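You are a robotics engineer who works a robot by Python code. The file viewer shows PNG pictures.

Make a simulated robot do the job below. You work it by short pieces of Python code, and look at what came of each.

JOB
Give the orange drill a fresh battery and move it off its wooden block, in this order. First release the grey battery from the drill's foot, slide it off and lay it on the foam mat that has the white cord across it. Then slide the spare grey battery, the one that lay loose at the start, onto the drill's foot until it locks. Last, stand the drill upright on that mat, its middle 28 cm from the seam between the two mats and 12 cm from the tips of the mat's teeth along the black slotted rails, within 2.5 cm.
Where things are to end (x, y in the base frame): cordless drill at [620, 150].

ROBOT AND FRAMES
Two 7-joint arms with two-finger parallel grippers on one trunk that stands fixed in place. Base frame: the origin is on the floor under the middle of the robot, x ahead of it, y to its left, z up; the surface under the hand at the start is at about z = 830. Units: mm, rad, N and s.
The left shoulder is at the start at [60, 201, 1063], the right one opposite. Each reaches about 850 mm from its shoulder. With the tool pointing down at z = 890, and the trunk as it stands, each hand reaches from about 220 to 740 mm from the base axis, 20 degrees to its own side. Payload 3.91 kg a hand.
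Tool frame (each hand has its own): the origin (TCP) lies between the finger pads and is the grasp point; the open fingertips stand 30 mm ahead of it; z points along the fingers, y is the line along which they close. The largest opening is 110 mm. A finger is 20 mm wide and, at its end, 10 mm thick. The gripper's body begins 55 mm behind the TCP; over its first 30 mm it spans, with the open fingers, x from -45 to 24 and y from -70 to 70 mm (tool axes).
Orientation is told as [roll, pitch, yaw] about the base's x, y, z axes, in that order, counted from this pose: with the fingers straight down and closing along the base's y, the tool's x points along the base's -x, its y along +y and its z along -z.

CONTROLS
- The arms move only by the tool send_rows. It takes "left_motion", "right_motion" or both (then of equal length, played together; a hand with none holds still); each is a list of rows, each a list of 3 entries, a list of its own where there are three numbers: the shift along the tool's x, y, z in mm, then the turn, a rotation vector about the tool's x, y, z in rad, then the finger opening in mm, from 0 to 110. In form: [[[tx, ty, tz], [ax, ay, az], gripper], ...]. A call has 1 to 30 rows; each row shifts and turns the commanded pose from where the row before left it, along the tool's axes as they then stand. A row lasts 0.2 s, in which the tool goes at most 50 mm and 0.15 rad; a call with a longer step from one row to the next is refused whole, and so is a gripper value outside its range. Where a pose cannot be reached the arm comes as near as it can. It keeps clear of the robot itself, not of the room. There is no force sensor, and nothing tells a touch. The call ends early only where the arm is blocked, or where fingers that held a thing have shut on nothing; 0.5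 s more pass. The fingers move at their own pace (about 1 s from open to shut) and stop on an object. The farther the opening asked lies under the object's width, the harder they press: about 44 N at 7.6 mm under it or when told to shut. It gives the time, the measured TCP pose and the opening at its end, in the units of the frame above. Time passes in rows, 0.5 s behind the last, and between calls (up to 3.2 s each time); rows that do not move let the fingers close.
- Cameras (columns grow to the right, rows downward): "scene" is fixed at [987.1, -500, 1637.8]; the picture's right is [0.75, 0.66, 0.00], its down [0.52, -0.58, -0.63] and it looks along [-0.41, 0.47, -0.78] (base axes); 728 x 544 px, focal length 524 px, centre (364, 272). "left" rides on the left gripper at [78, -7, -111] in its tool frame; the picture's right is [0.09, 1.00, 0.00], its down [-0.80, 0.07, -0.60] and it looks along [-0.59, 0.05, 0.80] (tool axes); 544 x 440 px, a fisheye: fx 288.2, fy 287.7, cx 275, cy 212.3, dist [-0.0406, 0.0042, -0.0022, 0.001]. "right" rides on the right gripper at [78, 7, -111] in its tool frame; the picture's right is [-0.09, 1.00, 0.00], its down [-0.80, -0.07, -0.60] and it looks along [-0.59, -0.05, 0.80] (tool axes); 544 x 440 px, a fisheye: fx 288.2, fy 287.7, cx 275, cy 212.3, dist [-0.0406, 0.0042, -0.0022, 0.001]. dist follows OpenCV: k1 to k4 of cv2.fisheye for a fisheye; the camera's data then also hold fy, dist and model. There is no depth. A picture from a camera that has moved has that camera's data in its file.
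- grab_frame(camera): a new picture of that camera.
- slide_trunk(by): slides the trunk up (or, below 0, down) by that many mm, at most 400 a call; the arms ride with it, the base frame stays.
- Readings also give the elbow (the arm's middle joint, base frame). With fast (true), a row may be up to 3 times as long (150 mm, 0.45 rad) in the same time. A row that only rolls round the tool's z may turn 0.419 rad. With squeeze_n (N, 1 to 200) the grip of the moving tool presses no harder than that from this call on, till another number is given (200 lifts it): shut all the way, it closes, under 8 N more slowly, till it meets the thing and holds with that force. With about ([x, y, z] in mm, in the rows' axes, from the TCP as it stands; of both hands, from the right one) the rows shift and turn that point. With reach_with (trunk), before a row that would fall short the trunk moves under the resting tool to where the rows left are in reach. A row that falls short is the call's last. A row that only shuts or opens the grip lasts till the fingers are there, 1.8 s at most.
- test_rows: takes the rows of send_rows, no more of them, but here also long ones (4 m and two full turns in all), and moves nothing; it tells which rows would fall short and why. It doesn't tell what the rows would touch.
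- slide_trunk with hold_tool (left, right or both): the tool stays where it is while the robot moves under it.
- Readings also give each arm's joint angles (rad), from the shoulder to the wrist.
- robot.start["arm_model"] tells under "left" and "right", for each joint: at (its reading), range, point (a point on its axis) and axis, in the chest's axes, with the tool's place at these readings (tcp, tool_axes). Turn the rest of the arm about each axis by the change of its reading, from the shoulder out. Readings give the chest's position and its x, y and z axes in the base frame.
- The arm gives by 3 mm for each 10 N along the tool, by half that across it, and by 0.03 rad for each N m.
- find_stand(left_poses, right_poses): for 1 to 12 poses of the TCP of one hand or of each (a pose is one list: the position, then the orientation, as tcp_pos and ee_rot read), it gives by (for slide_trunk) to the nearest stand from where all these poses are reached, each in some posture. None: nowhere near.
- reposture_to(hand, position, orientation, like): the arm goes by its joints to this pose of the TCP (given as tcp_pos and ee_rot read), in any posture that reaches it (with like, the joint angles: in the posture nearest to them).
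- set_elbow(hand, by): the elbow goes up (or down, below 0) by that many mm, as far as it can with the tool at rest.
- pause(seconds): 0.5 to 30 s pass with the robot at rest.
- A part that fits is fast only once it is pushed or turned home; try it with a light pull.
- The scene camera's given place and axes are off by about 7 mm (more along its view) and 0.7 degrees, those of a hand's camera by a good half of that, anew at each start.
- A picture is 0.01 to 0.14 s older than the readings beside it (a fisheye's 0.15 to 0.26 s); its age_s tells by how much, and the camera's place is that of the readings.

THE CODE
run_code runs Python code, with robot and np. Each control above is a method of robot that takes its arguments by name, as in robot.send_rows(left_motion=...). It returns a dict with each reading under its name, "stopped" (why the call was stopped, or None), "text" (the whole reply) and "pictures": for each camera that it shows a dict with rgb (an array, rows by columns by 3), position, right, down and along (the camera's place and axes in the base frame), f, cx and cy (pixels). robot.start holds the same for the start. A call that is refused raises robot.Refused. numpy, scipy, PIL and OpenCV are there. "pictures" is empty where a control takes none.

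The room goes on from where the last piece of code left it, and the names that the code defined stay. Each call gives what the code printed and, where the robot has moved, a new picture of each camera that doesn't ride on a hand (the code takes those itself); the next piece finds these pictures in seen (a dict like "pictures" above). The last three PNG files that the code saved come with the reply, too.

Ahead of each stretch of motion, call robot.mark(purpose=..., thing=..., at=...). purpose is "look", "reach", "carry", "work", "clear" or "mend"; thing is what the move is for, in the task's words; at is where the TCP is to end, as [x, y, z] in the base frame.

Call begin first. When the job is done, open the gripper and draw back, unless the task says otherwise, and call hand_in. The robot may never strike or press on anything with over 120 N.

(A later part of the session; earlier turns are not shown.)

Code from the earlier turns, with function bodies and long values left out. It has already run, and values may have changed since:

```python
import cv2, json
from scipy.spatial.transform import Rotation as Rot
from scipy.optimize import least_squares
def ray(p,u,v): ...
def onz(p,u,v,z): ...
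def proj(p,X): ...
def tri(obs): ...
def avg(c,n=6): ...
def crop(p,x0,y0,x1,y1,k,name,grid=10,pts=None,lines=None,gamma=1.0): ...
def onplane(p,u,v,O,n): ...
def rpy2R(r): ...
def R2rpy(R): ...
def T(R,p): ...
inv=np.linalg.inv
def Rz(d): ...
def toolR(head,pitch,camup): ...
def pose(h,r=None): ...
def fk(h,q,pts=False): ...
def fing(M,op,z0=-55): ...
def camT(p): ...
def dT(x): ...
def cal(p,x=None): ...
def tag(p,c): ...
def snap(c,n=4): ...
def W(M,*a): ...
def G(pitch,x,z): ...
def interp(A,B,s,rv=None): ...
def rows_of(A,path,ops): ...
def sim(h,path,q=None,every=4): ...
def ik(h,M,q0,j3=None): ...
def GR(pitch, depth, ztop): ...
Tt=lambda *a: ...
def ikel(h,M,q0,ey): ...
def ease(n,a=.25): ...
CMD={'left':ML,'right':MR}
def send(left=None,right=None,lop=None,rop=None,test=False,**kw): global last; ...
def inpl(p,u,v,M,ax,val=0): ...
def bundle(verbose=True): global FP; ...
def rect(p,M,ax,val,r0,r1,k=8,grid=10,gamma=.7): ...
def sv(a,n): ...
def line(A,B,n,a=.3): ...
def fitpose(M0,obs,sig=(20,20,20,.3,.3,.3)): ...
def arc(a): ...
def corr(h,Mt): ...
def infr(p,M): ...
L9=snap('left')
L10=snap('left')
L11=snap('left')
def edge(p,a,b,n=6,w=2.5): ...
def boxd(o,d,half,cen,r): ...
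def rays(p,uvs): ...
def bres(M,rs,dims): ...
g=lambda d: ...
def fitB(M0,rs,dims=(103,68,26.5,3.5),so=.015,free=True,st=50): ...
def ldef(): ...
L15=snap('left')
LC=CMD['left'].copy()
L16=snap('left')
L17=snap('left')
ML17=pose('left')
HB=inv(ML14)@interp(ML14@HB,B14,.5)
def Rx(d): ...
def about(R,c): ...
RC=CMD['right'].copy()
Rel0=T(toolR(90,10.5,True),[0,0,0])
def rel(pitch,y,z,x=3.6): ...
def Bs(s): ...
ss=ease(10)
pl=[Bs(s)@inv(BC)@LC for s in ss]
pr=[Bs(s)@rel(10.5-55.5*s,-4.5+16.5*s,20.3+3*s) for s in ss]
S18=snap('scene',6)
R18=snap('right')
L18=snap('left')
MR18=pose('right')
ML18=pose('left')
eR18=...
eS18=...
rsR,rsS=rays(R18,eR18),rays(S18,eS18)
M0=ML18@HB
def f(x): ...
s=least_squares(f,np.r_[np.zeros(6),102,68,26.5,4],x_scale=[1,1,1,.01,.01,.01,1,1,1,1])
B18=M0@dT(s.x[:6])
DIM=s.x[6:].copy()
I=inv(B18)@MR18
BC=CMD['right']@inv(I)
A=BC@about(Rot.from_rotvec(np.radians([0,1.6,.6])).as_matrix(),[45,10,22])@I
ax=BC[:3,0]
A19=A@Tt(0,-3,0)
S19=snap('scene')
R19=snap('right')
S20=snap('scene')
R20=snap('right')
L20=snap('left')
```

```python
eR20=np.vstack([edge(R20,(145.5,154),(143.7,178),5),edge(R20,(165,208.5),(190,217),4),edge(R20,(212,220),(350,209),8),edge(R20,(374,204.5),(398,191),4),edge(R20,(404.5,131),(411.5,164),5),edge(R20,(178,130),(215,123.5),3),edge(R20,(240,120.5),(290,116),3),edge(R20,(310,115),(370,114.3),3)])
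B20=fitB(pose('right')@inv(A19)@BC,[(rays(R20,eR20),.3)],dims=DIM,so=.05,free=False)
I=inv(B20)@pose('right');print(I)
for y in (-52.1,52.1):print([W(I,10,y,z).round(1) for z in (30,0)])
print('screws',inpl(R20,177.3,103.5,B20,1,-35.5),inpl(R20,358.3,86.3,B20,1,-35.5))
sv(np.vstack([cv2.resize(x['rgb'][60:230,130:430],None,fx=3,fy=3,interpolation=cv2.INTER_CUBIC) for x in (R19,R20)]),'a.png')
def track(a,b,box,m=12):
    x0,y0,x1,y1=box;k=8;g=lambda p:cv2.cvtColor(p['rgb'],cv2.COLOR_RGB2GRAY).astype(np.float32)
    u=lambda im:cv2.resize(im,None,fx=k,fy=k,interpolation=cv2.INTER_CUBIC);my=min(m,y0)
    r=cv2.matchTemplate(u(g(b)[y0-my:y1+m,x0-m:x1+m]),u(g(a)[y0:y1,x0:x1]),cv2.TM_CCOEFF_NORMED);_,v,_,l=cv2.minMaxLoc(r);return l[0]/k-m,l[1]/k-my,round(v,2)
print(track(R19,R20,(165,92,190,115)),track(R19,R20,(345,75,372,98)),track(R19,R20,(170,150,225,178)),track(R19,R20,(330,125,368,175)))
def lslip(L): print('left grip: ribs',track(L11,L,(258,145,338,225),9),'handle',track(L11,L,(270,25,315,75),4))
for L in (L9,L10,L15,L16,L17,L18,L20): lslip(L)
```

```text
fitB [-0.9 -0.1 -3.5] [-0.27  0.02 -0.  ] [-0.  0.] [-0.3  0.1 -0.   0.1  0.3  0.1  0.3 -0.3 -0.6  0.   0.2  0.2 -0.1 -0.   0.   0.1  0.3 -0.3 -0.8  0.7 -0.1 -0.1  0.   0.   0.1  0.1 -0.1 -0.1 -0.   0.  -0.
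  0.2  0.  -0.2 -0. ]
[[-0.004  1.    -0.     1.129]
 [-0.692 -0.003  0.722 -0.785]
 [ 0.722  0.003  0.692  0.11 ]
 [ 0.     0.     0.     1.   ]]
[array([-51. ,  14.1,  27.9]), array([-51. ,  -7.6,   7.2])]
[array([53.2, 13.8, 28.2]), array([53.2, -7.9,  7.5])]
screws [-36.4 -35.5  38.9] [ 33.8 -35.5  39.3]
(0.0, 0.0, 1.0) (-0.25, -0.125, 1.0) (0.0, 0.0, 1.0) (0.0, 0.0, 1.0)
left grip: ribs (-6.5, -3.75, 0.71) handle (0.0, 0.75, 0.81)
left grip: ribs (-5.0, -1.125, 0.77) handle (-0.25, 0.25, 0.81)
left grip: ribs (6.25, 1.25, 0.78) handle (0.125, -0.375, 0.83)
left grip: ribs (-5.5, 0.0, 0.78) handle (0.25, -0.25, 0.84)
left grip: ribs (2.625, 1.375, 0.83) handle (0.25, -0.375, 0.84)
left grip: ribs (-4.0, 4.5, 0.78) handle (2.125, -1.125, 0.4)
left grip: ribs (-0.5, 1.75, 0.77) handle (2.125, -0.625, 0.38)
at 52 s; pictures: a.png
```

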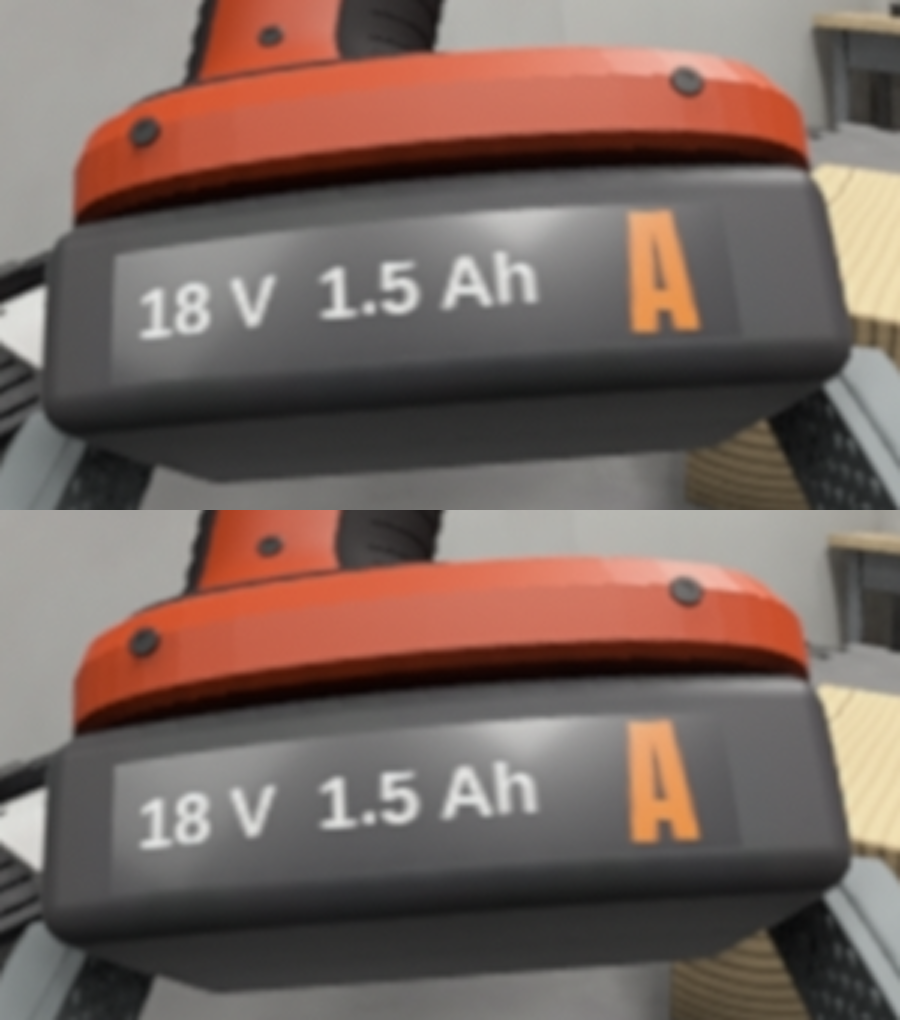

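```python
Iref=I.copy();Rref=R20
def autoedges(p,M,which,w=5,n=6,dims=None):
    L,Wd,H,r=DIM if dims is None else dims;c=cal(p);o=W(inv(M),*c['position']);h=np.array([L,Wd,H])/2-r;cen=np.array([0,0,H/2]);out=[]
    for e in which:
        sg=np.array(e[0],float);a=int(np.where(sg==0)[0][0]);t=np.eye(3)[a];pts=[]
        for u in np.linspace(e[1],e[2],e[3] if len(e)>3 else n):
            q=cen+sg*h+t*h[a]*u;nn=np.cross(t,q-o);nn/=np.linalg.norm(nn)
            if nn@sg<0:nn=-nn
            q=q+r*nn;u0,u1=proj(c,[W(M,*q),W(M,*(q+t*.1))]);out.append(edge(p,u0,u0+(u1-u0)*1e-3,1,w)[0])
    return np.array(out)
E_below=[((-1,-1,0),-.5,.5,4),((1,-1,0),-.5,.5,4),((-1,0,-1),-.4,.7,4),((1,0,-1),-.4,.7,4),((0,1,-1),-.8,.8),((0,-1,1),-.8,.8)]
def relB(p,I0,which,ws=(8,3)):
    M=p['R']@inv(I0)
    for w in ws: M=fitB(M,[(rays(p,autoedges(p,M,which,w)),.3)],dims=DIM,so=.05,free=False)
    return inv(M)@p['R']
up=BC[:3,2];A21=Tt(*(-3.6*up))@A19
robot.mark(purpose='mend',thing='release button of the grey battery',at=A21[:3,3].round().tolist())
r=send(right=[Tt(*(ax*6))@A19,A19,A19@Tt(0,1,0),A19@Tt(0,2.5,0),A19@Tt(0,2.5,0),A21@Tt(0,2.5,0)],rop=[0,0,110,110,110,110])
R21=snap('right');S21=snap('scene')
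print(track(R20,R21,(170,150,225,178),20),track(R20,R21,(330,125,368,175),20))
I=relB(R21,Tt(2.5,0,-3.6)@Iref,E_below,(5,2.5));print(I)
for y in (-55,55):print([W(I,10,y,z).round(1) for z in (30,0)])
crop(S21,335,215,405,275,12,'c.png',gamma=.7,grid=5)
```

```text
time: 53.3
left_tcp_pos: [620.7, 70.1, 1081.9]
left_ee_rot: [-0.953, -0.686, -0.02]
left_opening: 56.4
left_joint angles: [0.267, 0.707, 0.445, 1.395, 0.583, 0.737, -0.819]
left_elbow: [272.3, 345.8, 1286.0]
right_tcp_pos: [556.2, -23.5, 945.5]
right_ee_rot: [-2.753, 1.469, 1.178]
right_opening: 109.8
right_joint angles: [-0.098, 1.059, -0.168, 1.908, 2.351, 1.393, 0.023]
right_elbow: [353.6, -230.3, 1229.2]
right joints allow a turn about the tool's z of: [4.712, -3.665]
trunk travel left (down, up): [-507.0, 83.0]
chest position: [4.0, 0.8, 1062.3]
chest axes: [[1.0, 0.0, -0.0031], [0.0, 1.0, -0.0003], [0.0031, 0.0003, 1.0]]
left err(tool) [-1.1 -0.2  2.7] [-0.2  -0.42 -0.06]
right err(tool) [ 1.2  0.4 -1.3] [-0.01 -0.01 -0.09]
(-6.625, -4.875, 0.98) (-7.375, -5.25, 0.99)
fitB [-0.9  0.9 -0.1] [0.11 0.07 0.05] [-0.  0.] [-0.2 -0.1 -0.1  0.7  0.2  0.2  0.  -0.2  0.   0.5 -0.7 -0.8  0.4 -0.6 -0.4 -0.2  0.5 -0.1  0.4  0.1  0.2  0.2 -0.   0.  -0.  -0.   0.  -0.2]
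fitB [-0. -0. -0.] [ 0.01 -0.02  0.13] [-0.  0.] [-0.2 -0.2 -0.1  0.8  0.2  0.2  0.1 -0.1 -0.1  0.4 -0.6 -0.9  0.7 -0.7 -0.6 -0.4  0.6 -0.2  0.4  0.2  0.2  0.6 -0.1 -0.2 -0.  -0.   0.2 -0.1]
[[-0.007  1.     0.002  4.501]
 [-0.69  -0.006  0.723 -1.676]
 [ 0.723  0.004  0.69  -3.362]
 [ 0.     0.     0.     1.   ]]
[array([-50.5,  13.5,  24.4]), array([-50.6,  -8.2,   3.7])]
[array([59.5, 12.8, 24.8]), array([59.4, -8.9,  4.1])]
at 53 s; pictures: scene, c.png
```

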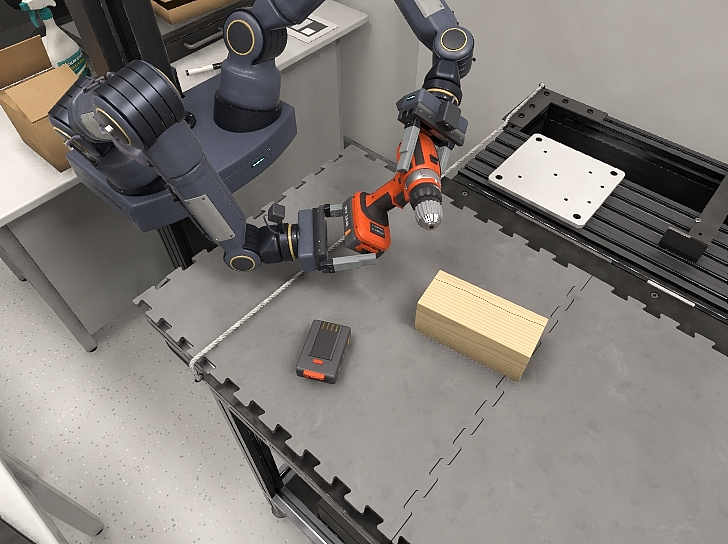

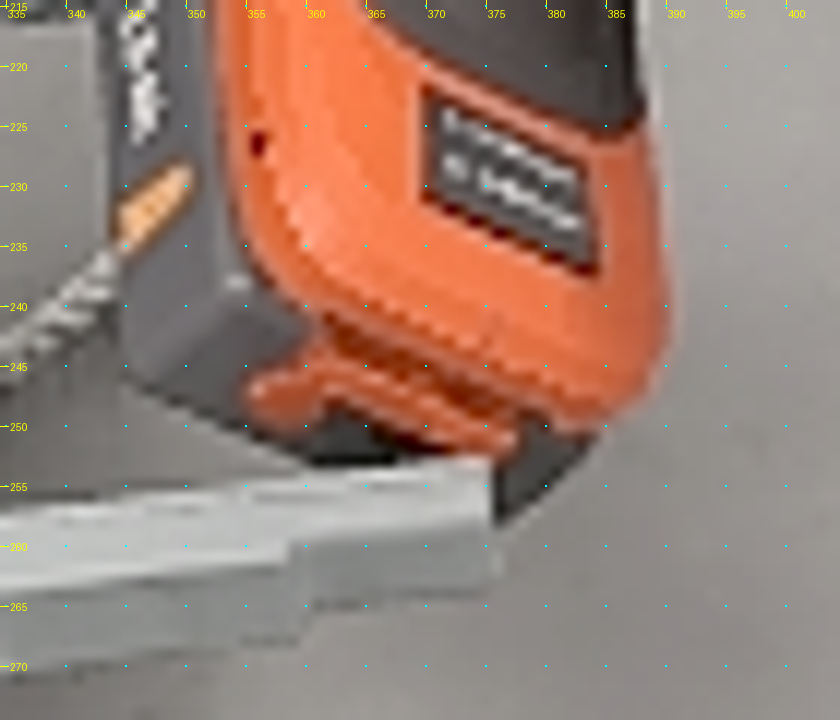

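```python
A22=A21@Tt(0,-.8,0)
robot.mark(purpose='work',thing='grey battery on the drill',at=(A22[:3,3]+ax*20).round().tolist())
r=send(right=[A21@Tt(0,2,0),A21,A22,A22]+[Tt(*(ax*d))@A22 for d in (2,6,11,16,20)],rop=0)
S22=snap('scene');R22=snap('right');L22=snap('left');lslip(L22)
crop(R22,100,30,440,270,4,'b.png',gamma=.7,grid=10);crop(S22,335,215,405,285,12,'c.png',gamma=.7,grid=5)
```

```text
time: 55.8
left_tcp_pos: [621.3, 68.1, 1080.6]
left_ee_rot: [-0.957, -0.689, -0.013]
left_opening: 56.4
left_joint angles: [0.265, 0.71, 0.447, 1.393, 0.588, 0.726, -0.819]
left_elbow: [272.1, 346.6, 1284.6]
right_tcp_pos: [563.9, -31.2, 945.1]
right_ee_rot: [-3.055, 1.476, 0.906]
right_opening: 104.0
right_joint angles: [-0.08, 1.058, -0.188, 1.862, 2.285, 1.381, 0.051]
right_elbow: [354.4, -234.4, 1223.6]
right joints allow a turn about the tool's z of: [4.712, -3.665]
trunk travel left (down, up): [-507.0, 83.0]
chest position: [4.1, 0.8, 1062.3]
chest axes: [[1.0, 0.0, -0.0032], [0.0, 1.0, -0.0003], [0.0032, 0.0003, 1.0]]
left err(tool) [-0.8 -0.2  5.2] [-0.23 -0.77 -0.1 ]
right err(tool) [ 1.3 -5.4 -1.4] [ 1.79 -0.04 -1.67]
left grip: ribs (-1.375, 7.125, 0.7) handle (4.0, 1.375, 0.33)
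at 56 s; pictures: scene, b.png, c.png
```

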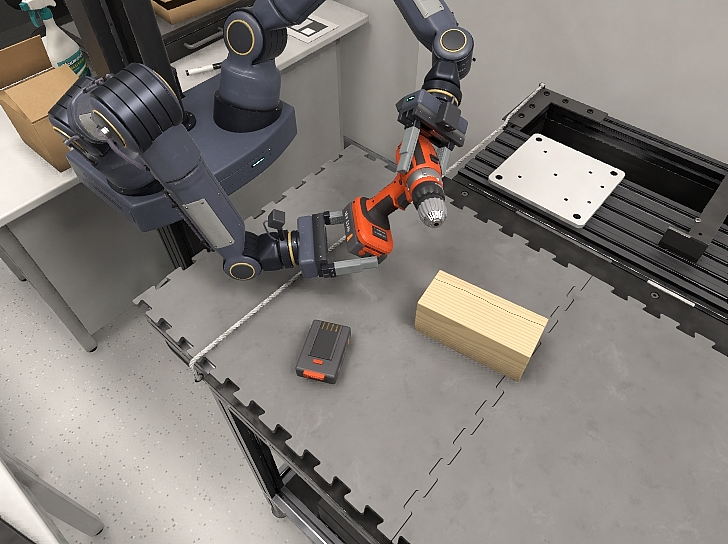

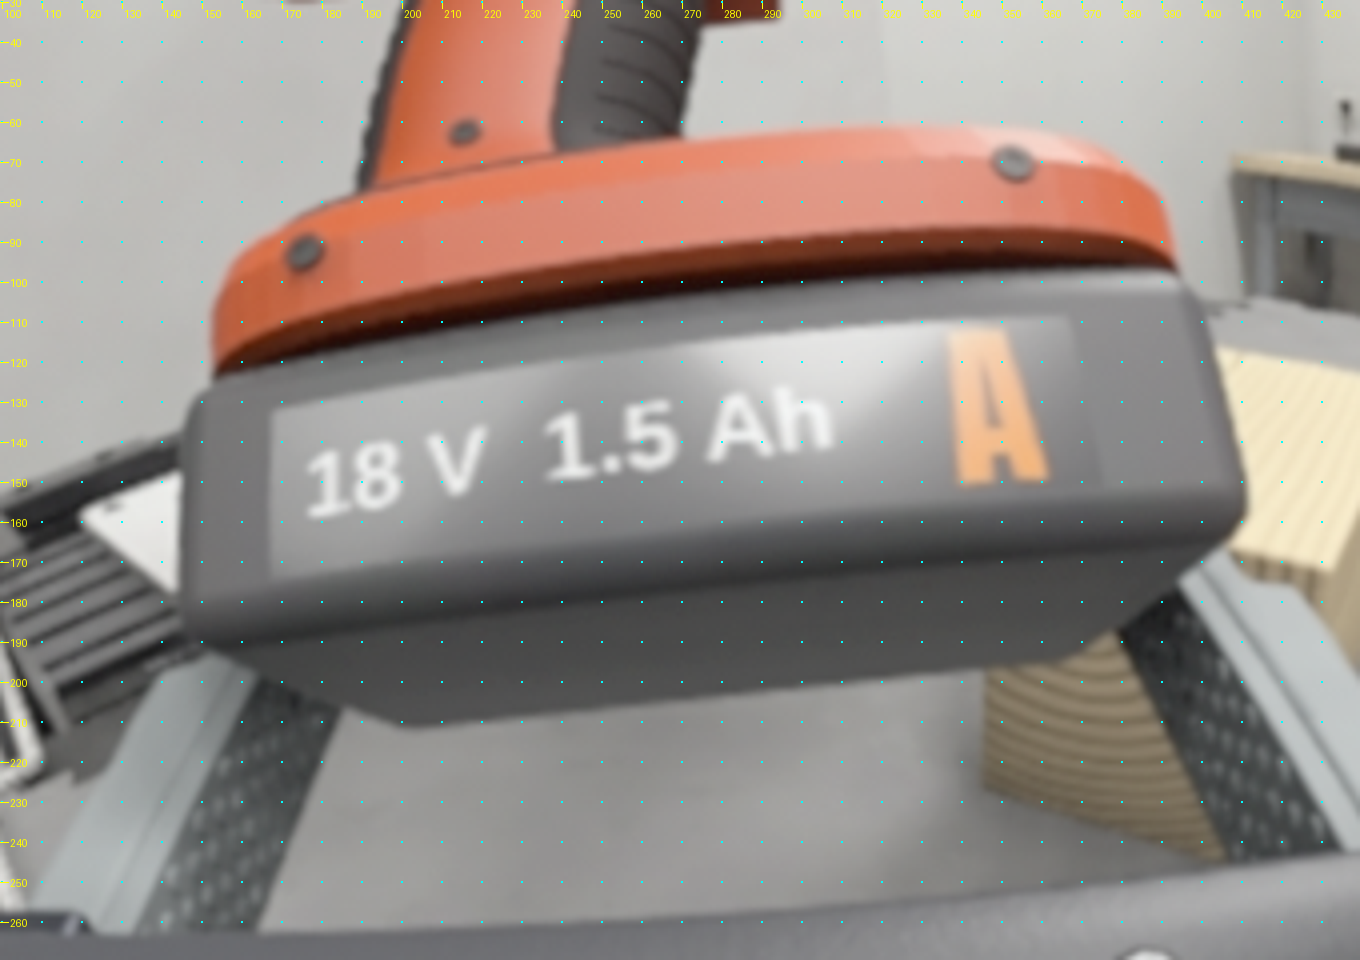

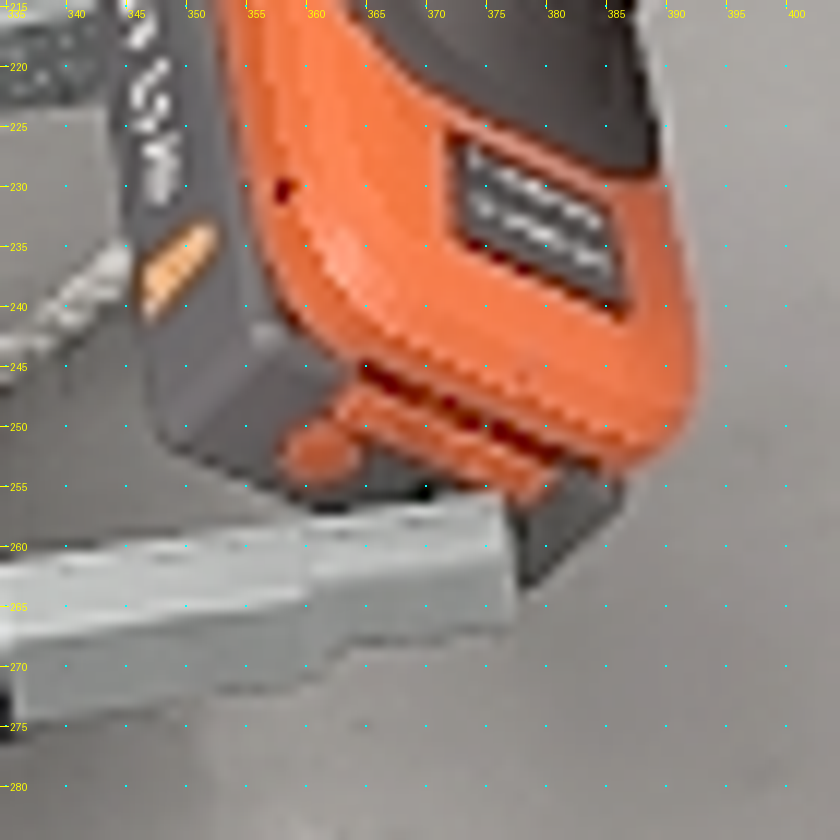

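```python
eR22=np.vstack([edge(R22,(145.3,143),(144.3,170),5),edge(R22,(168,198.5),(190,207.5),4),edge(R22,(215,210.5),(340,197),8),edge(R22,(374,191),(398,174),4),edge(R22,(401,112),(410,145),5),edge(R22,(178,118),(215,110.5),3),edge(R22,(240,106.5),(290,100),3),edge(R22,(310,98.3),(370,96.3),3)])
B22=fitB(pose('right')@inv(Tt(0,0,-6)@Iref),[(rays(R22,eR22),.3)],dims=DIM,so=.08,free=False)
I=inv(B22)@pose('right');print(I)
for y in (-52,52):print([W(I,10,y,z).round(1) for z in (30,0)])
print('screws',inpl(R22,175.5,92.3,B22,1,-35.5),inpl(R22,353,70,B22,1,-35.5),inpl(R22,215.7,62.5,B22,1,-17))
sv(np.hstack([cv2.resize((255*(x['rgb'][0:270,170:410]/255.)**.5).astype(np.uint8),None,fx=2,fy=2,interpolation=cv2.INTER_CUBIC) for x in (L17,L20,L22)]),'a.png')
```

```text
fitB [0.9 1.1 0.5] [ 0.23 -2.08 -0.05] [-0.  0.] [ 0.9 -0.6 -0.2 -0.1 -0.2  0.2  0.6  0.4 -0.7 -0.2 -0.2  0.1 -0.1  0.4 -0.1  0.3 -0.1 -0.4  0.9  0.3 -1.  -0.   0.   0.1 -0.   0.1  0.1 -0.1  0.1  0.2  0.1
  0.1  0.1 -0.2 -0.2]
[[ 0.023  0.999  0.024  0.046]
 [-0.689 -0.002  0.725 -1.897]
 [ 0.724 -0.033  0.689 -6.418]
 [ 0.     0.     0.     1.   ]]
[array([-51. ,  13.1,  23.2]), array([-51.7,  -8.7,   2.6])]
[array([53. , 12.9, 19.8]), array([52.2, -8.9, -0.9])]
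screws [-36.5 -35.5  39.1] [ 33.7 -35.5  39.4] [-24.1 -17.   65. ]
at 56 s; pictures: a.png
```

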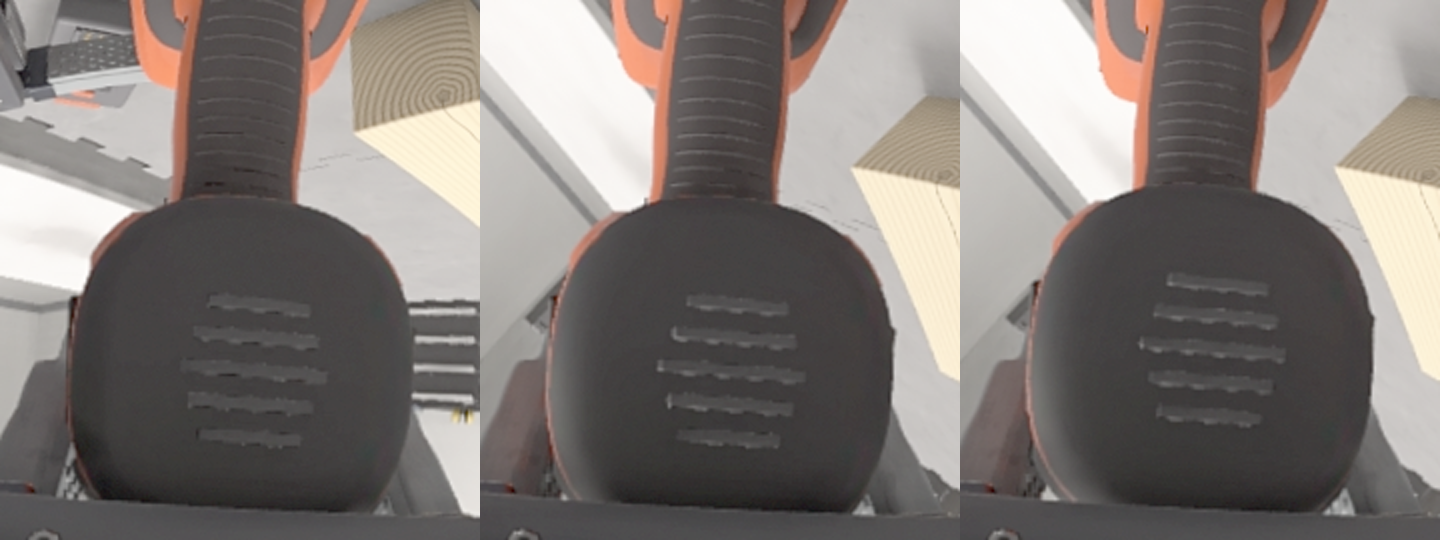

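```python
A23=Tt(*(ax*9))@A22
robot.mark(purpose='mend',thing='release button of the grey battery',at=A23[:3,3].round().tolist())
A24=Tt(*(up*3))@A23@Tt(0,2,0)
r=send(right=[Tt(*(ax*14))@A22,A23,A23@Tt(0,1,0),A23@Tt(0,2,0),A23@Tt(0,2,0),A24],rop=[0,0,110,110,110,110])
R23=snap('right');S23=snap('scene');L23=snap('left')
I=relB(R23,Tt(2.5,0,3)@I,E_below,(9,5,2.5));print(I)
for y in (-55,55):print([W(I,10,y,z).round(1) for z in (30,0)])
crop(R23,100,30,440,270,3,'b.png',gamma=.7,grid=20)
I23=I.copy()
Ig=rel(-44,13,25.8,1.3)
BC=CMD['right']@inv(I23);LB=inv(BC)@CMD['left'];print('left in battery frame',LB)
for psi,c in ((0,(560,70)),(15,(570,70)),(30,(570,60)),(-20,(540,30))):
    zb=np.array([np.cos(np.radians(psi)),np.sin(np.radians(psi)),0]);xb=np.array([0,0,-1.]);Rb=np.c_[xb,np.cross(zb,xb),zb]
    BN=T(Rb,np.r_[c,832]-Rb@[112,0,165]);ss=ease(18)
    Bp=[interp(BC@Tt(0,0,90),BN@Tt(0,0,90),s)@Tt(0,0,-90) for s in ss]
    print(psi,BN[:3,3],np.degrees(Rot.from_matrix(BC[:3,:3].T@Rb).magnitude()))
    sim('left',[b@LB for b in Bp],every=9);sim('right',[b@Ig for b in Bp],every=9);send([b@LB for b in Bp],[b@Ig for b in Bp],test=True)
```

```text
time: 57.7
left_tcp_pos: [620.6, 70.7, 1082.7]
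left_ee_rot: [-0.955, -0.688, -0.019]
left_opening: 56.4
left_joint angles: [0.269, 0.707, 0.447, 1.393, 0.586, 0.735, -0.82]
left_elbow: [269.4, 347.6, 1286.4]
right_tcp_pos: [562.2, -26.3, 947.6]
right_ee_rot: [-2.752, 1.471, 1.181]
right_opening: 109.9
right_joint angles: [-0.087, 1.049, -0.166, 1.892, 2.335, 1.374, 0.04]
right_elbow: [353.5, -235.5, 1228.6]
right joints allow a turn about the tool's z of: [4.712, -3.665]
trunk travel left (down, up): [-507.0, 83.0]
chest position: [3.9, 0.9, 1062.3]
chest axes: [[1.0, 0.0, -0.0031], [0.0, 1.0, -0.0004], [0.0031, 0.0004, 1.0]]
left err(tool) [-1.5 -0.4  1.9] [-0.12 -0.52  0.01]
right err(tool) [ 1.2 -1.1 -0.9] [ 0.11 -0.12 -0.12]
fitB [1.3 1.4 2.1] [ 2.48 -0.47  0.53] [0. 0.] [ 1.2  1.3  0.8 -0.   1.1  0.9  0.8  0.4 -3.  -1.7 -1.9 -0.6 -3.3 -2.6 -0.6  0.7  1.6  0.9  1.   0.6  0.4  0.4  5.1 -9.3  6.  -8.4 -7.9  6.8]
fitB [-0.1 -1.3  0.7] [-1.86 -0.11 -0.37] [-0.  0.] [-1.  -0.8 -1.2  3.3  0.   0.1  0.  -0.3  0.1  0.4 -0.9 -0.7  0.1  0.8 -0.9 -0.4  0.3  0.4  0.5  0.1  0.2  0.2 -0.   0.1  0.1  0.1  0.1 -0.1]
fitB [0.1 0.2 0.1] [-0.18 -0.06 -0.1 ] [-0.  0.] [-0.1 -0.4 -0.5  0.8  0.1 -0.2  0.   0.   0.4  0.6 -0.6 -0.6  0.2  0.3 -0.6 -0.3  0.1 -0.   0.4 -0.1  0.3  0.2  0.1  0.1  0.   0.1  0.3 -0.1]
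[[ 0.03   0.999  0.033  1.147]
 [-0.684 -0.003  0.73  -2.172]
 [ 0.729 -0.044  0.683 -6.285]
 [ 0.     0.     0.     1.   ]]
[array([-52.5,  13.1,  23.9]), array([-53.5,  -8.8,   3.4])]
[array([57.4, 12.7, 19.1]), array([56.4, -9.2, -1.4])]
left in battery frame [[ -0.578   0.007   0.816 -26.641]
 [ -0.018   1.     -0.021   2.014]
 [ -0.816  -0.026  -0.578 168.313]
 [  0.      0.      0.      1.   ]]
0 [395.  70. 944.] 89.72129688237744
8 [-0.17  0.84  0.01  1.01  0.14  1.32 -0.03] 0.0 [[311.0, 240.0, 1288.0], [607.0, 162.0, 1225.0]]
17 [-0.26  1.33 -0.15  0.41 -0.01  2.07  0.3 ] 0.0 [[380.0, 151.0, 1166.0], [682.0, 76.0, 1138.0]]
8 [-0.03  1.13  0.1   2.15  2.47  1.43  0.39] 0.0 [[368.0, -241.0, 1201.0], [324.0, -113.0, 920.0]]
17 [0.06 1.23 0.39 2.34 2.62 1.45 0.79] 0.0 [[380.0, -258.0, 1163.0], [250.0, -79.0, 943.0]]
left hand would fall short: row 17 (row 17: joint 6 at its end (1 is at the shoulder); short by 4.0 mm and 0.035 rad; the last pose is in reach with the trunk moved by 50.0 mm; with reach_with the robot looks for a place from which the rows are in reach)
15 [410.622  27.295 944.   ] 91.38836895346077
8 [-0.16  0.83 -0.01  1.04  0.19  1.26  0.06] 0.0 [[310.0, 244.0, 1289.0], [604.0, 170.0, 1218.0]]
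17 [-0.21  1.31 -0.16  0.43  0.11  2.01  0.53] 0.0 [[381.0, 167.0, 1169.0], [686.0, 107.0, 1138.0]]
8 [-0.01  1.02 -0.01  2.12  2.26  1.31  0.57] 0.0 [[352.0, -257.0, 1228.0], [351.0, -153.0, 934.0]]
17 [0.12 1.01 0.13 2.26 2.12 1.23 1.22] 0.0 [[347.0, -294.0, 1219.0], [309.0, -154.0, 943.0]]
every row is in reach
30 [427.106 -22.5   944.   ] 94.9051784769049
8 [-0.15  0.81 -0.02  1.11  0.25  1.18  0.15] 0.0 [[304.0, 247.0, 1294.0], [595.0, 173.0, 1209.0]]
17 [-0.21  1.2  -0.17  0.62  0.22  1.83  0.75] 0.0 [[371.0, 183.0, 1198.0], [672.0, 126.0, 1138.0]]
8 [ 0.    0.94 -0.11  2.05  2.    1.24  0.78] 0.0 [[336.0, -270.0, 1248.0], [380.0, -193.0, 949.0]]
17 [ 0.11  0.93 -0.1   2.06  1.61  1.3   1.66] 0.0 [[332.0, -298.0, 1242.0], [376.0, -224.0, 943.0]]
every row is in reach
-20 [384.951  86.433 944.   ] 90.54435387449193
8 [-0.22  0.86  0.02  0.98  0.07  1.36 -0.12] 0.0 [[313.0, 226.0, 1288.0], [605.0, 131.0, 1234.0]]
17 [-0.39  1.36 -0.14  0.45 -0.15  2.08  0.07] 0.0 [[369.0, 109.0, 1172.0], [657.0, -6.0, 1138.0]]
8 [-0.03  1.27  0.21  2.15  2.64  1.64  0.21] 0.0 [[385.0, -225.0, 1161.0], [297.0, -76.0, 901.0]]
17 [0.   1.54 0.66 2.3  2.91 1.88 0.45] 0.0 [[400.0, -204.0, 1071.0], [198.0, -4.0, 943.0]]
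every row is in reach
at 58 s; pictures: scene, b.png
```

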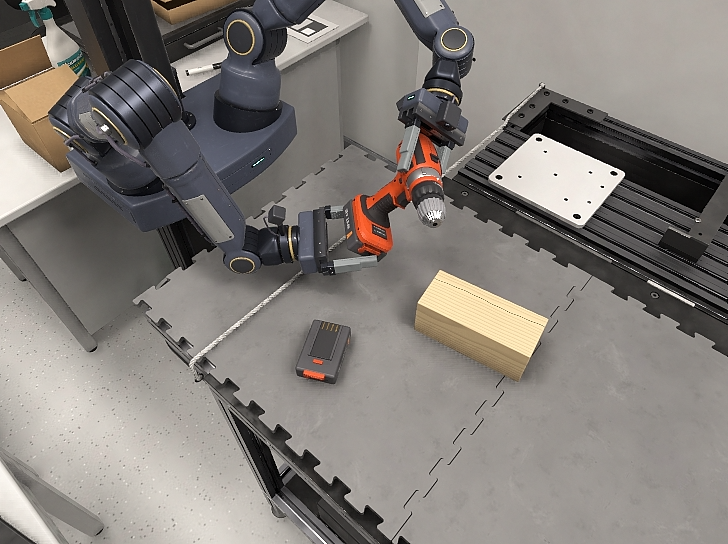

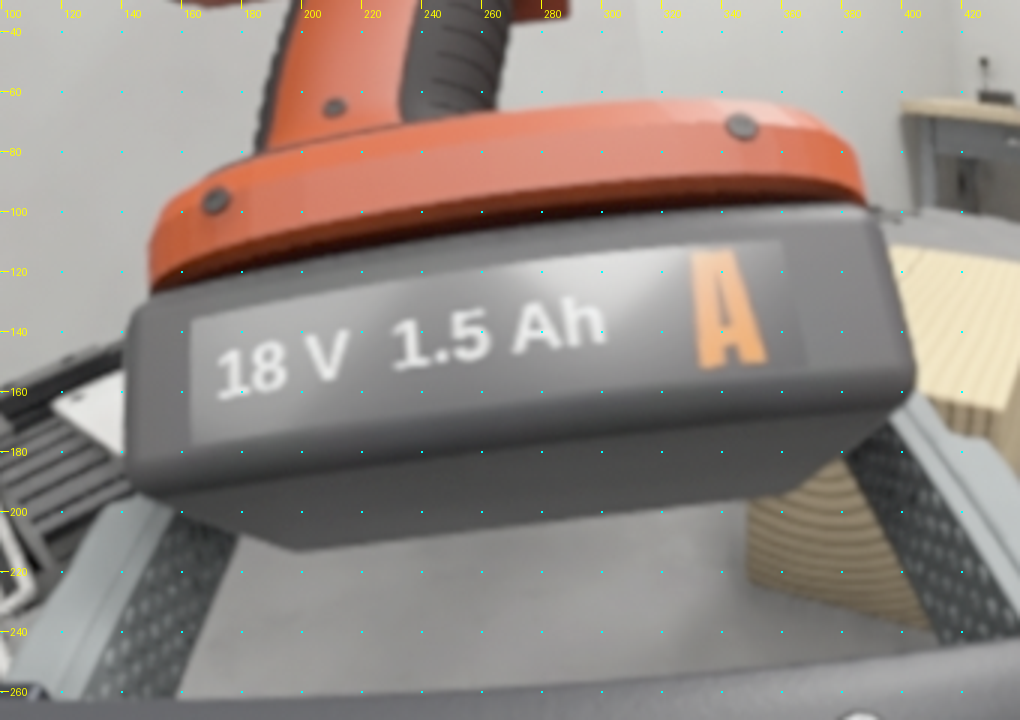

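```python
A=BC@rel(-43.3,13,25.6,3.6)
robot.mark(purpose='reach',thing='release button of the grey battery',at=A[:3,3].round().tolist())
r=send(right=[CMD['right']@Tt(0,2,0),interp(CMD['right']@Tt(0,2,0),A,.6),A])
R24=snap('right')
I=relB(R24,rel(-43.3,13,25.6,3.6),E_below,(5,2.5));print(I)
for y in (-55,55):print([W(I,10,y,z).round(1) for z in (30,0)])
I24=I.copy();crop(R24,100,30,440,270,3,'b.png',gamma=.7,grid=20)
```

```text
time: 58.6
left_tcp_pos: [620.7, 70.6, 1082.4]
left_ee_rot: [-0.952, -0.691, -0.021]
left_opening: 56.4
left_joint angles: [0.269, 0.707, 0.447, 1.395, 0.585, 0.733, -0.822]
left_elbow: [270.7, 343.9, 1282.9]
right_tcp_pos: [567.2, -27.3, 950.3]
right_ee_rot: [-3.115, 1.476, 0.849]
right_opening: 109.9
right_joint angles: [-0.089, 1.049, -0.18, 1.862, 2.29, 1.367, 0.047]
right_elbow: [353.5, -235.5, 1228.6]
right joints allow a turn about the tool's z of: [4.712, -3.665]
trunk travel left (down, up): [-507.0, 83.0]
chest position: [4.0, 0.8, 1062.3]
chest axes: [[1.0, 0.0, -0.0031], [0.0, 1.0, -0.0003], [0.0031, 0.0003, 1.0]]
left err(tool) [-1.4 -0.2  2.1] [-0.22 -0.55  0.2 ]
right err(tool) [ 0.8  0.8 -0.9] [ 0.1  -0.21 -0.25]
fitB [-1.5  0.5 -0.9] [-1.58 -0.11  5.31] [-0. -0.] [-1.5 -0.9 -0.5  3.6 -0.5 -0.6 -0.6 -0.6 -4.3  2.5 -0.2 -1.7  0.9 -0.3  1.9  1.2  3.3  2.   0.5 -0.4 -1.6 -3.2  1.6  5.3 -5.3 -3.  -0.4  2.6]
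fitB [ 0.2 -0.1 -0.2] [-0.31 -0.44 -0.22] [-0. -0.] [-0.9 -0.4 -0.4  0.4 -0.5 -0.9 -0.8 -0.7 -1.3  2.4  2.1 -1.5 -0.5  2.7  1.8  1.3  1.8  1.1 -0.2 -1.5 -2.4 -2.8  3.1 -0.   2.4 -3.  -1.   1.5]
[[-0.055  0.996  0.071  4.615]
 [-0.707 -0.089  0.702 -2.805]
 [ 0.705 -0.011  0.709 -1.274]
 [ 0.     0.     0.     1.   ]]
[array([-48.6,  16.1,  27.7]), array([-50.7,  -5. ,   6.4])]
[array([61. ,  6.3, 26.4]), array([ 58.8, -14.7,   5.2])]
at 59 s; pictures: scene, b.png
```

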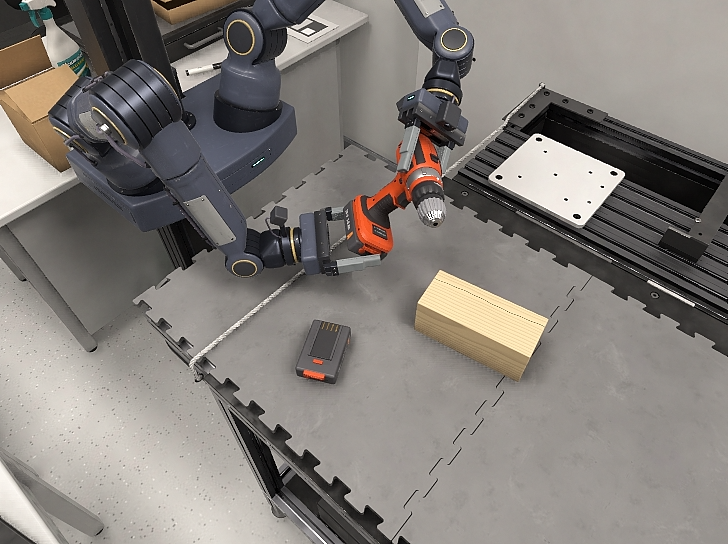

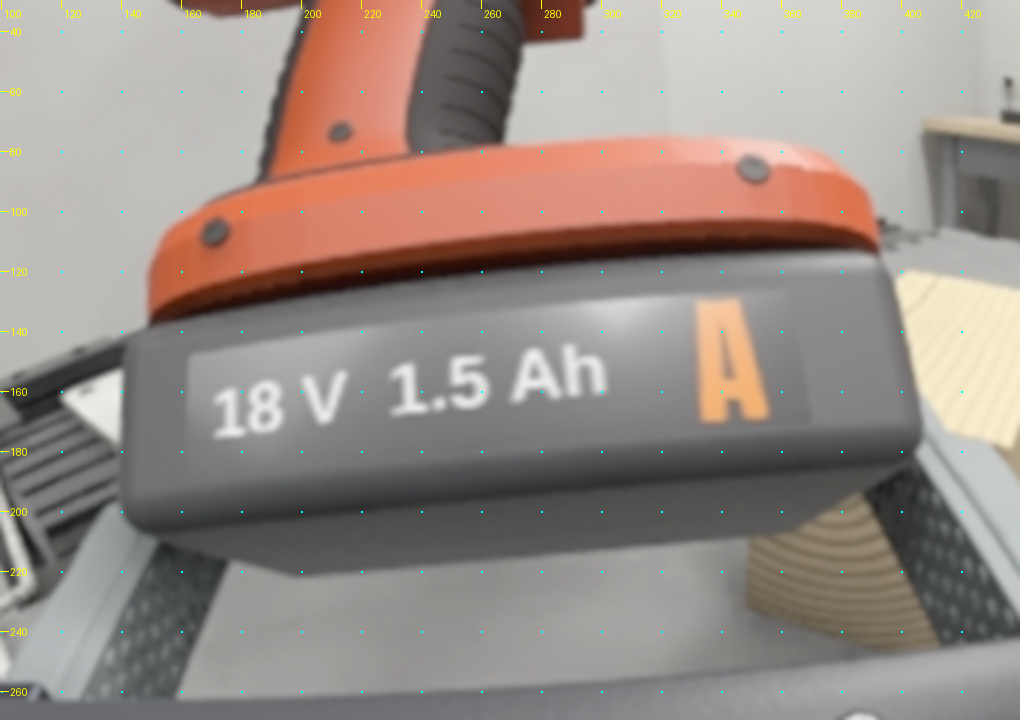

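```python
I=relB(R24,Tt(2.5,0,0)@Iref,E_below,(4,2.5));print(I)
for y in (-55,55):print([W(I,10,y,z).round(1) for z in (30,0)])
I24=I.copy()
```

```text
fitB [-0.6  2.   0.6] [ 0.47 -1.03 -0.21] [0. 0.] [ 2.8 -0.6 -0.6 -0.7  0.1  0.2  0.3  0.4 -0.3  0.3 -0.7 -0.7 -0.1 -0.8 -0.4 -0.5  0.4  0.2  0.   0.4  0.6  0.2 -0.5 -0.3 -0.3 -0.1 -0.3 -0.2]
fitB [-0.1  0.6  0.2] [-0.18 -0.06  0.03] [-0.  0.] [ 0.  -0.1  0.2  0.2  0.5  0.  -0.1 -0.1  0.1  0.4 -0.6 -0.7  0.5 -1.  -0.1 -0.2  0.2  0.1  0.1  0.4  0.4  0.1 -0.1 -0.1  0.1  0.   0.1 -0.3]
[[ 0.012  1.     0.011  4.294]
 [-0.688  0.     0.726 -3.342]
 [ 0.725 -0.016  0.688 -0.721]
 [ 0.     0.     0.     1.   ]]
[array([-50.3,  11.5,  28.1]), array([-50.6, -10.2,   7.4])]
[array([59.7, 11.6, 26.3]), array([ 59.4, -10.2,   5.7])]
at 59 s; pictures: none, as the robot has not moved
```

```python
BC=CMD['right']@inv(I24);LB=inv(BC)@CMD['left'];Ig=rel(-43.3,13,25.4,1.3)
robot.mark(purpose='work',thing='release button of the grey battery',at=(BC@Ig)[:3,3].round().tolist())
r=send(right=[BC@rel(-43.3,13,25.4,x) for x in (3.8,3.5,1.8,1.3)],rop=[110,0,0,0])
R25=snap('right');L25=snap('left')
I=relB(R25,Ig,E_below,(4,2.5));print(I);I25=I.copy()
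tips=[W(I,10,y,30).round(1) for y in (-52,52)];print(tips)
psi=30;zb=np.array([np.cos(np.radians(psi)),np.sin(np.radians(psi)),0]);Rb=np.c_[xb,np.cross(zb,xb),zb]
BN=T(Rb,np.array([540,60,831+10])-Rb@[111,0,165]);ss=ease(20)
Bp=[Tt(0,0,15*np.sin(np.pi*s))@interp(BC@Tt(0,0,90),BN@Tt(0,0,90),s)@Tt(0,0,-90) for s in ss]
print([round(W(b,111,0,165)[2]) for b in Bp]);print([round(min(W(b@Ig,x,y,z)[2] for x in (-45,24) for y in (-70,70) for z in (30,-110,-200))) for b in Bp])
send([b@LB for b in Bp],[b@Ig for b in Bp],test=True)
if all(23.5<t[2]<27.2 and t[1]>11 for t in tips):
    robot.mark(purpose='carry',thing='orange drill',at=(BN@LB)[:3,3].round().tolist())
    r=send([b@LB for b in Bp],[b@Ig for b in Bp])
    R26=snap('right');L26=snap('left');S26=snap('scene')
    sv(np.hstack([(255*(x['rgb']/255.)**.7).astype(np.uint8) for x in (L26,R26)]),'a.png');crop(S26,240,90,480,300,5,'b.png',gamma=.8,grid=20)
```

```text
time: 60.0
left_tcp_pos: [619.2, 69.8, 1080.9]
left_ee_rot: [-0.948, -0.683, -0.027]
left_opening: 56.4
left_joint angles: [0.265, 0.707, 0.442, 1.393, 0.579, 0.738, -0.817]
left_elbow: [270.8, 347.4, 1285.0]
right_tcp_pos: [565.3, -24.9, 949.3]
right_ee_rot: [3.098, 1.474, 0.787]
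right_opening: 104.4
right_joint angles: [-0.101, 1.056, -0.195, 1.862, 2.292, 1.382, 0.047]
right_elbow: [353.6, -229.8, 1228.5]
right joints allow a turn about the tool's z of: [4.712, -3.665]
trunk travel left (down, up): [-507.0, 83.0]
chest position: [4.0, 0.8, 1062.7]
chest axes: [[1.0, 0.0, -0.0031], [0.0, 1.0, -0.0003], [0.0031, 0.0003, 1.0]]
left err(tool) [ 0.7 -0.5  2.9] [-0.23 -0.07 -0.02]
right err(tool) [ 2.   0.7 -0.3] [-0.02  0.09  0.09]
fitB [-0.9 -1.3 -0.1] [-1.09  0.83 -4.27] [-0. -0.] [-1.7 -1.4 -1.2  2.  -1.  -0.9 -1.1 -1.2  3.2 -3.1  2.8 -0.8  5.2 -4.6  3.2  1.6 -0.9  1.   3.9  2.2 -0.  -9.5  2.2  2.9  1.9  1.  -0.3 -3.3]
fitB [-0.2  0.2  0.1] [-0.55  0.05  0.32] [-0.  0.] [-1.6 -1.4 -1.2  3.1  0.   0.  -0.1 -1.1  4.3 -3.   3.1 -3.6  0.7 -1.6 -3.1  4.6 -0.5  2.4  0.4  0.9 -0.7 -2.2  0.7  2.3  1.6  0.6 -0.5 -2.6]
[[ 0.036  0.998 -0.06   2.5  ]
 [-0.705  0.068  0.706 -0.701]
 [ 0.708  0.017  0.706 -2.459]
 [ 0.     0.     0.     1.   ]]
[array([-50.8,   9.9,  24.9]), array([52.9, 17. , 26.7])]
[1078, 1073, 1066, 1056, 1042, 1026, 1010, 993, 976, 959, 941, 924, 907, 891, 875, 862, 853, 846, 842, 841]
[884, 884, 884, 884, 884, 885, 881, 878, 875, 874, 873, 872, 873, 873, 875, 876, 878, 879, 880, 881]
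every row is in reach
at 60 s; pictures: scene
```

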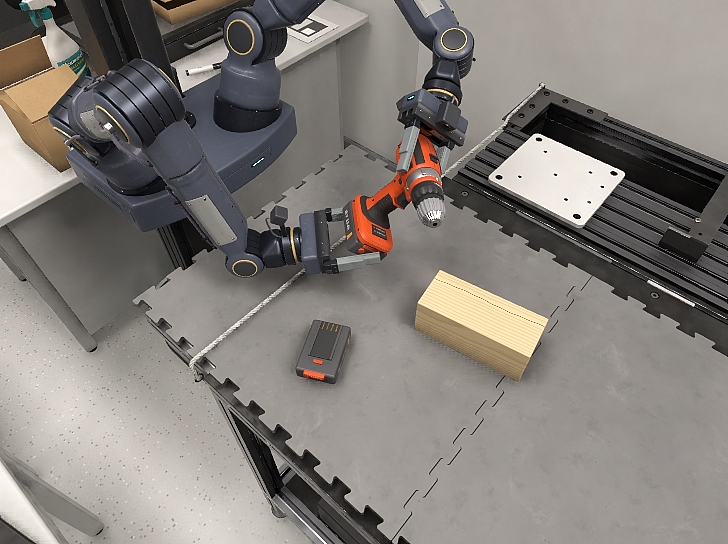

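```python
import io,contextlib
def relBm(p,I0,which,offs=((0,0,0),(0,0,2.5),(0,0,-2.5),(0,0,5))):
    best=None
    for o in offs:
        with contextlib.redirect_stdout(io.StringIO()): I=relB(p,Tt(*o)@I0,which,(4,2.5))
        M=p['R']@inv(I);e=np.sqrt(np.mean(bres(M,rays(p,autoedges(p,M,which,2.5)),DIM)**2))
        if best is None or e<best[0]:best=(e,I)
        if e<.2:break
    print('rms',round(best[0],2));return best[1]
I=relBm(R25,Ig,E_below);print(I);I25=I.copy();print([W(I,10,y,z).round(1) for y in (-52,52) for z in (30,0)])
S25=snap('scene');crop(S25,335,215,405,285,12,'c.png',gamma=.7,grid=5)
sv(np.hstack([cv2.resize((255*(x['rgb'][0:270,170:410]/255.)**.5).astype(np.uint8),None,fx=2,fy=2,interpolation=cv2.INTER_CUBIC) for x in (L22,L23,L25)]),'a.png')
```

```text
rms 0.11
[[-0.002  1.    -0.002  2.476]
 [-0.689 -0.     0.725 -2.161]
 [ 0.725  0.003  0.689  1.406]
 [ 0.     0.     0.     1.   ]]
[array([-49.6,  12.7,  29.2]), array([-49.5,  -9.1,   8.5]), array([54.4, 12.7, 29.5]), array([54.5, -9.1,  8.8])]
at 60 s; pictures: c.png, a.png
```

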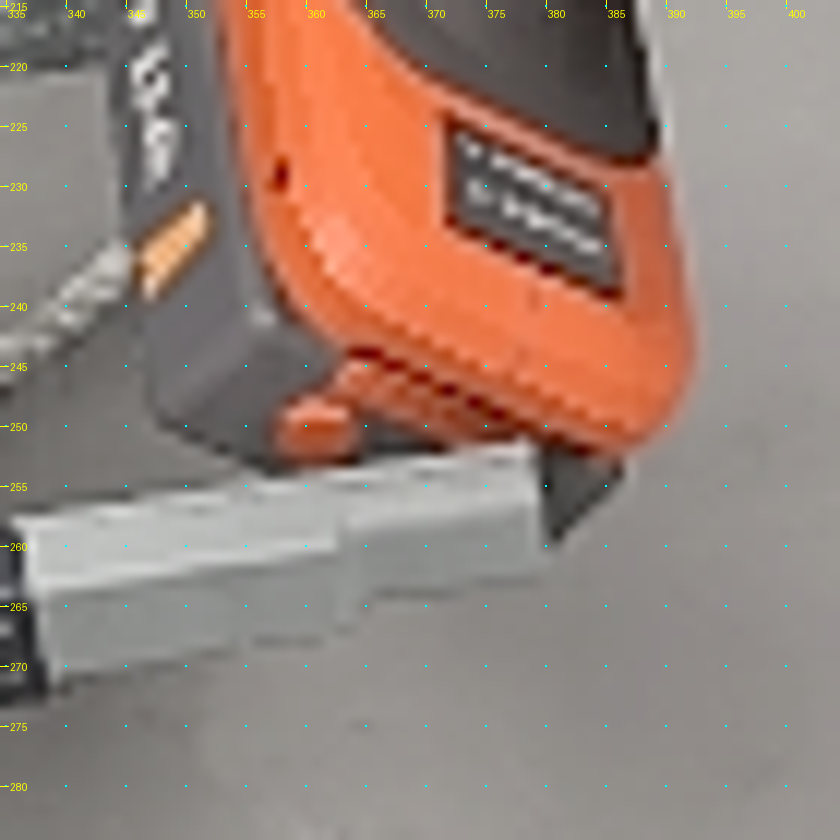

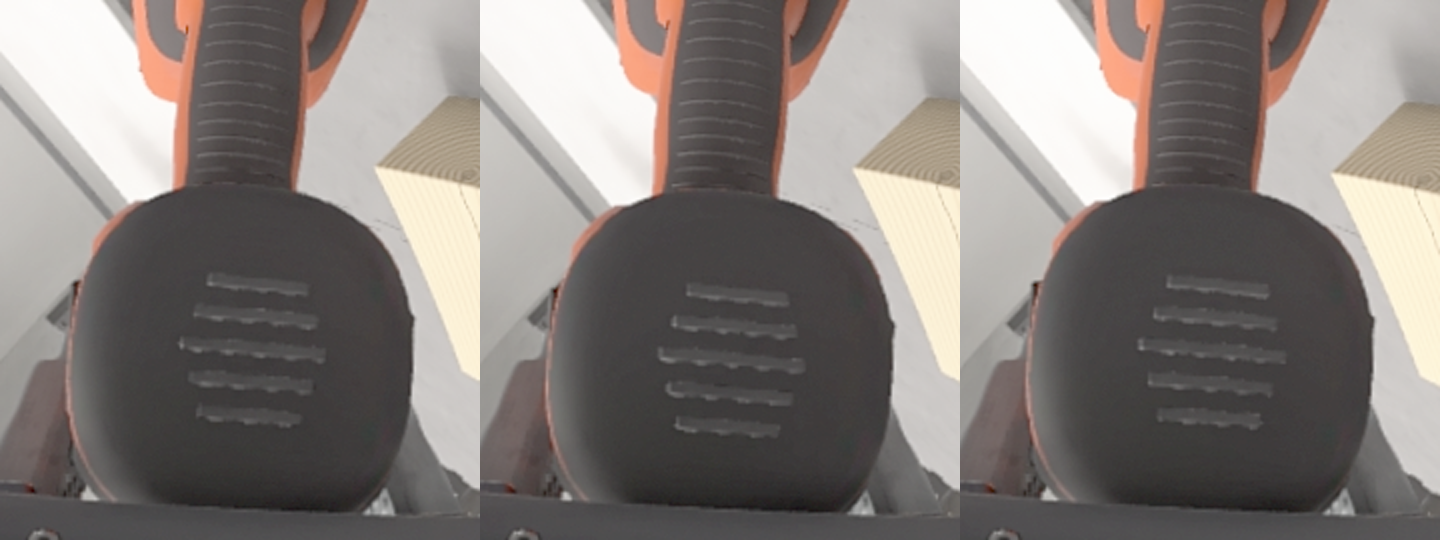

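```python
Ig=rel(-43.3,13,21.6,1.3)
robot.mark(purpose='mend',thing='release button of the grey battery',at=(BC@Ig)[:3,3].round().tolist())
r=send(right=[BC@rel(-43.3,13,z,x) for z,x in ((25.4,2),(25.4,3.6),(25,3.6),(21.6,3.6),(21.6,3.5),(21.6,3.4),(21.6,1.8),(21.6,1.3))],rop=[110,110,110,110,110,0,0,0])
R25=snap('right');L25=snap('left');S25=snap('scene')
I=relBm(R25,rel(-43.3,13,25,1.5),E_below,((0,0,0),(0,0,-2.5),(0,0,2.5),(0,0,-5)));print(I);I25=I.copy();print([W(I,10,y,z).round(1) for y in (-52,52) for z in (30,0)])
crop(S25,335,215,405,285,12,'c.png',gamma=.7,grid=5)
```

```text
time: 62.5
left_tcp_pos: [619.4, 69.9, 1082.2]
left_ee_rot: [-0.956, -0.684, -0.026]
left_opening: 56.7
left_joint angles: [0.271, 0.71, 0.445, 1.388, 0.583, 0.747, -0.819]
left_elbow: [273.3, 343.4, 1284.6]
right_tcp_pos: [564.1, -26.3, 946.2]
right_ee_rot: [3.06, 1.477, 0.75]
right_opening: 104.3
right_joint angles: [-0.096, 1.059, -0.197, 1.866, 2.288, 1.388, 0.038]
right_elbow: [352.9, -231.7, 1227.1]
right joints allow a turn about the tool's z of: [4.712, -3.665]
trunk travel left (down, up): [-507.0, 83.0]
chest position: [4.0, 0.8, 1062.7]
chest axes: [[1.0, 0.0, -0.0031], [0.0, 1.0, -0.0003], [0.0031, 0.0003, 1.0]]
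left err(tool) [-0.3 -1.2  2.3] [ 0.19 -0.14  0.  ]
right err(tool) [1.9 0.8 0.2] [ 0.04 -0.09 -0.1 ]
rms 0.22
[[ 0.004  1.    -0.003  1.48 ]
 [-0.689  0.005  0.724  1.105]
 [ 0.724 -0.001  0.689 -4.194]
 [ 0.     0.     0.     1.   ]]
[array([-50.6,  15.7,  23.8]), array([-50.5,  -6. ,   3.1]), array([53.4, 16.2, 23.7]), array([53.5, -5.5,  3. ])]
at 63 s; pictures: scene, c.png
```

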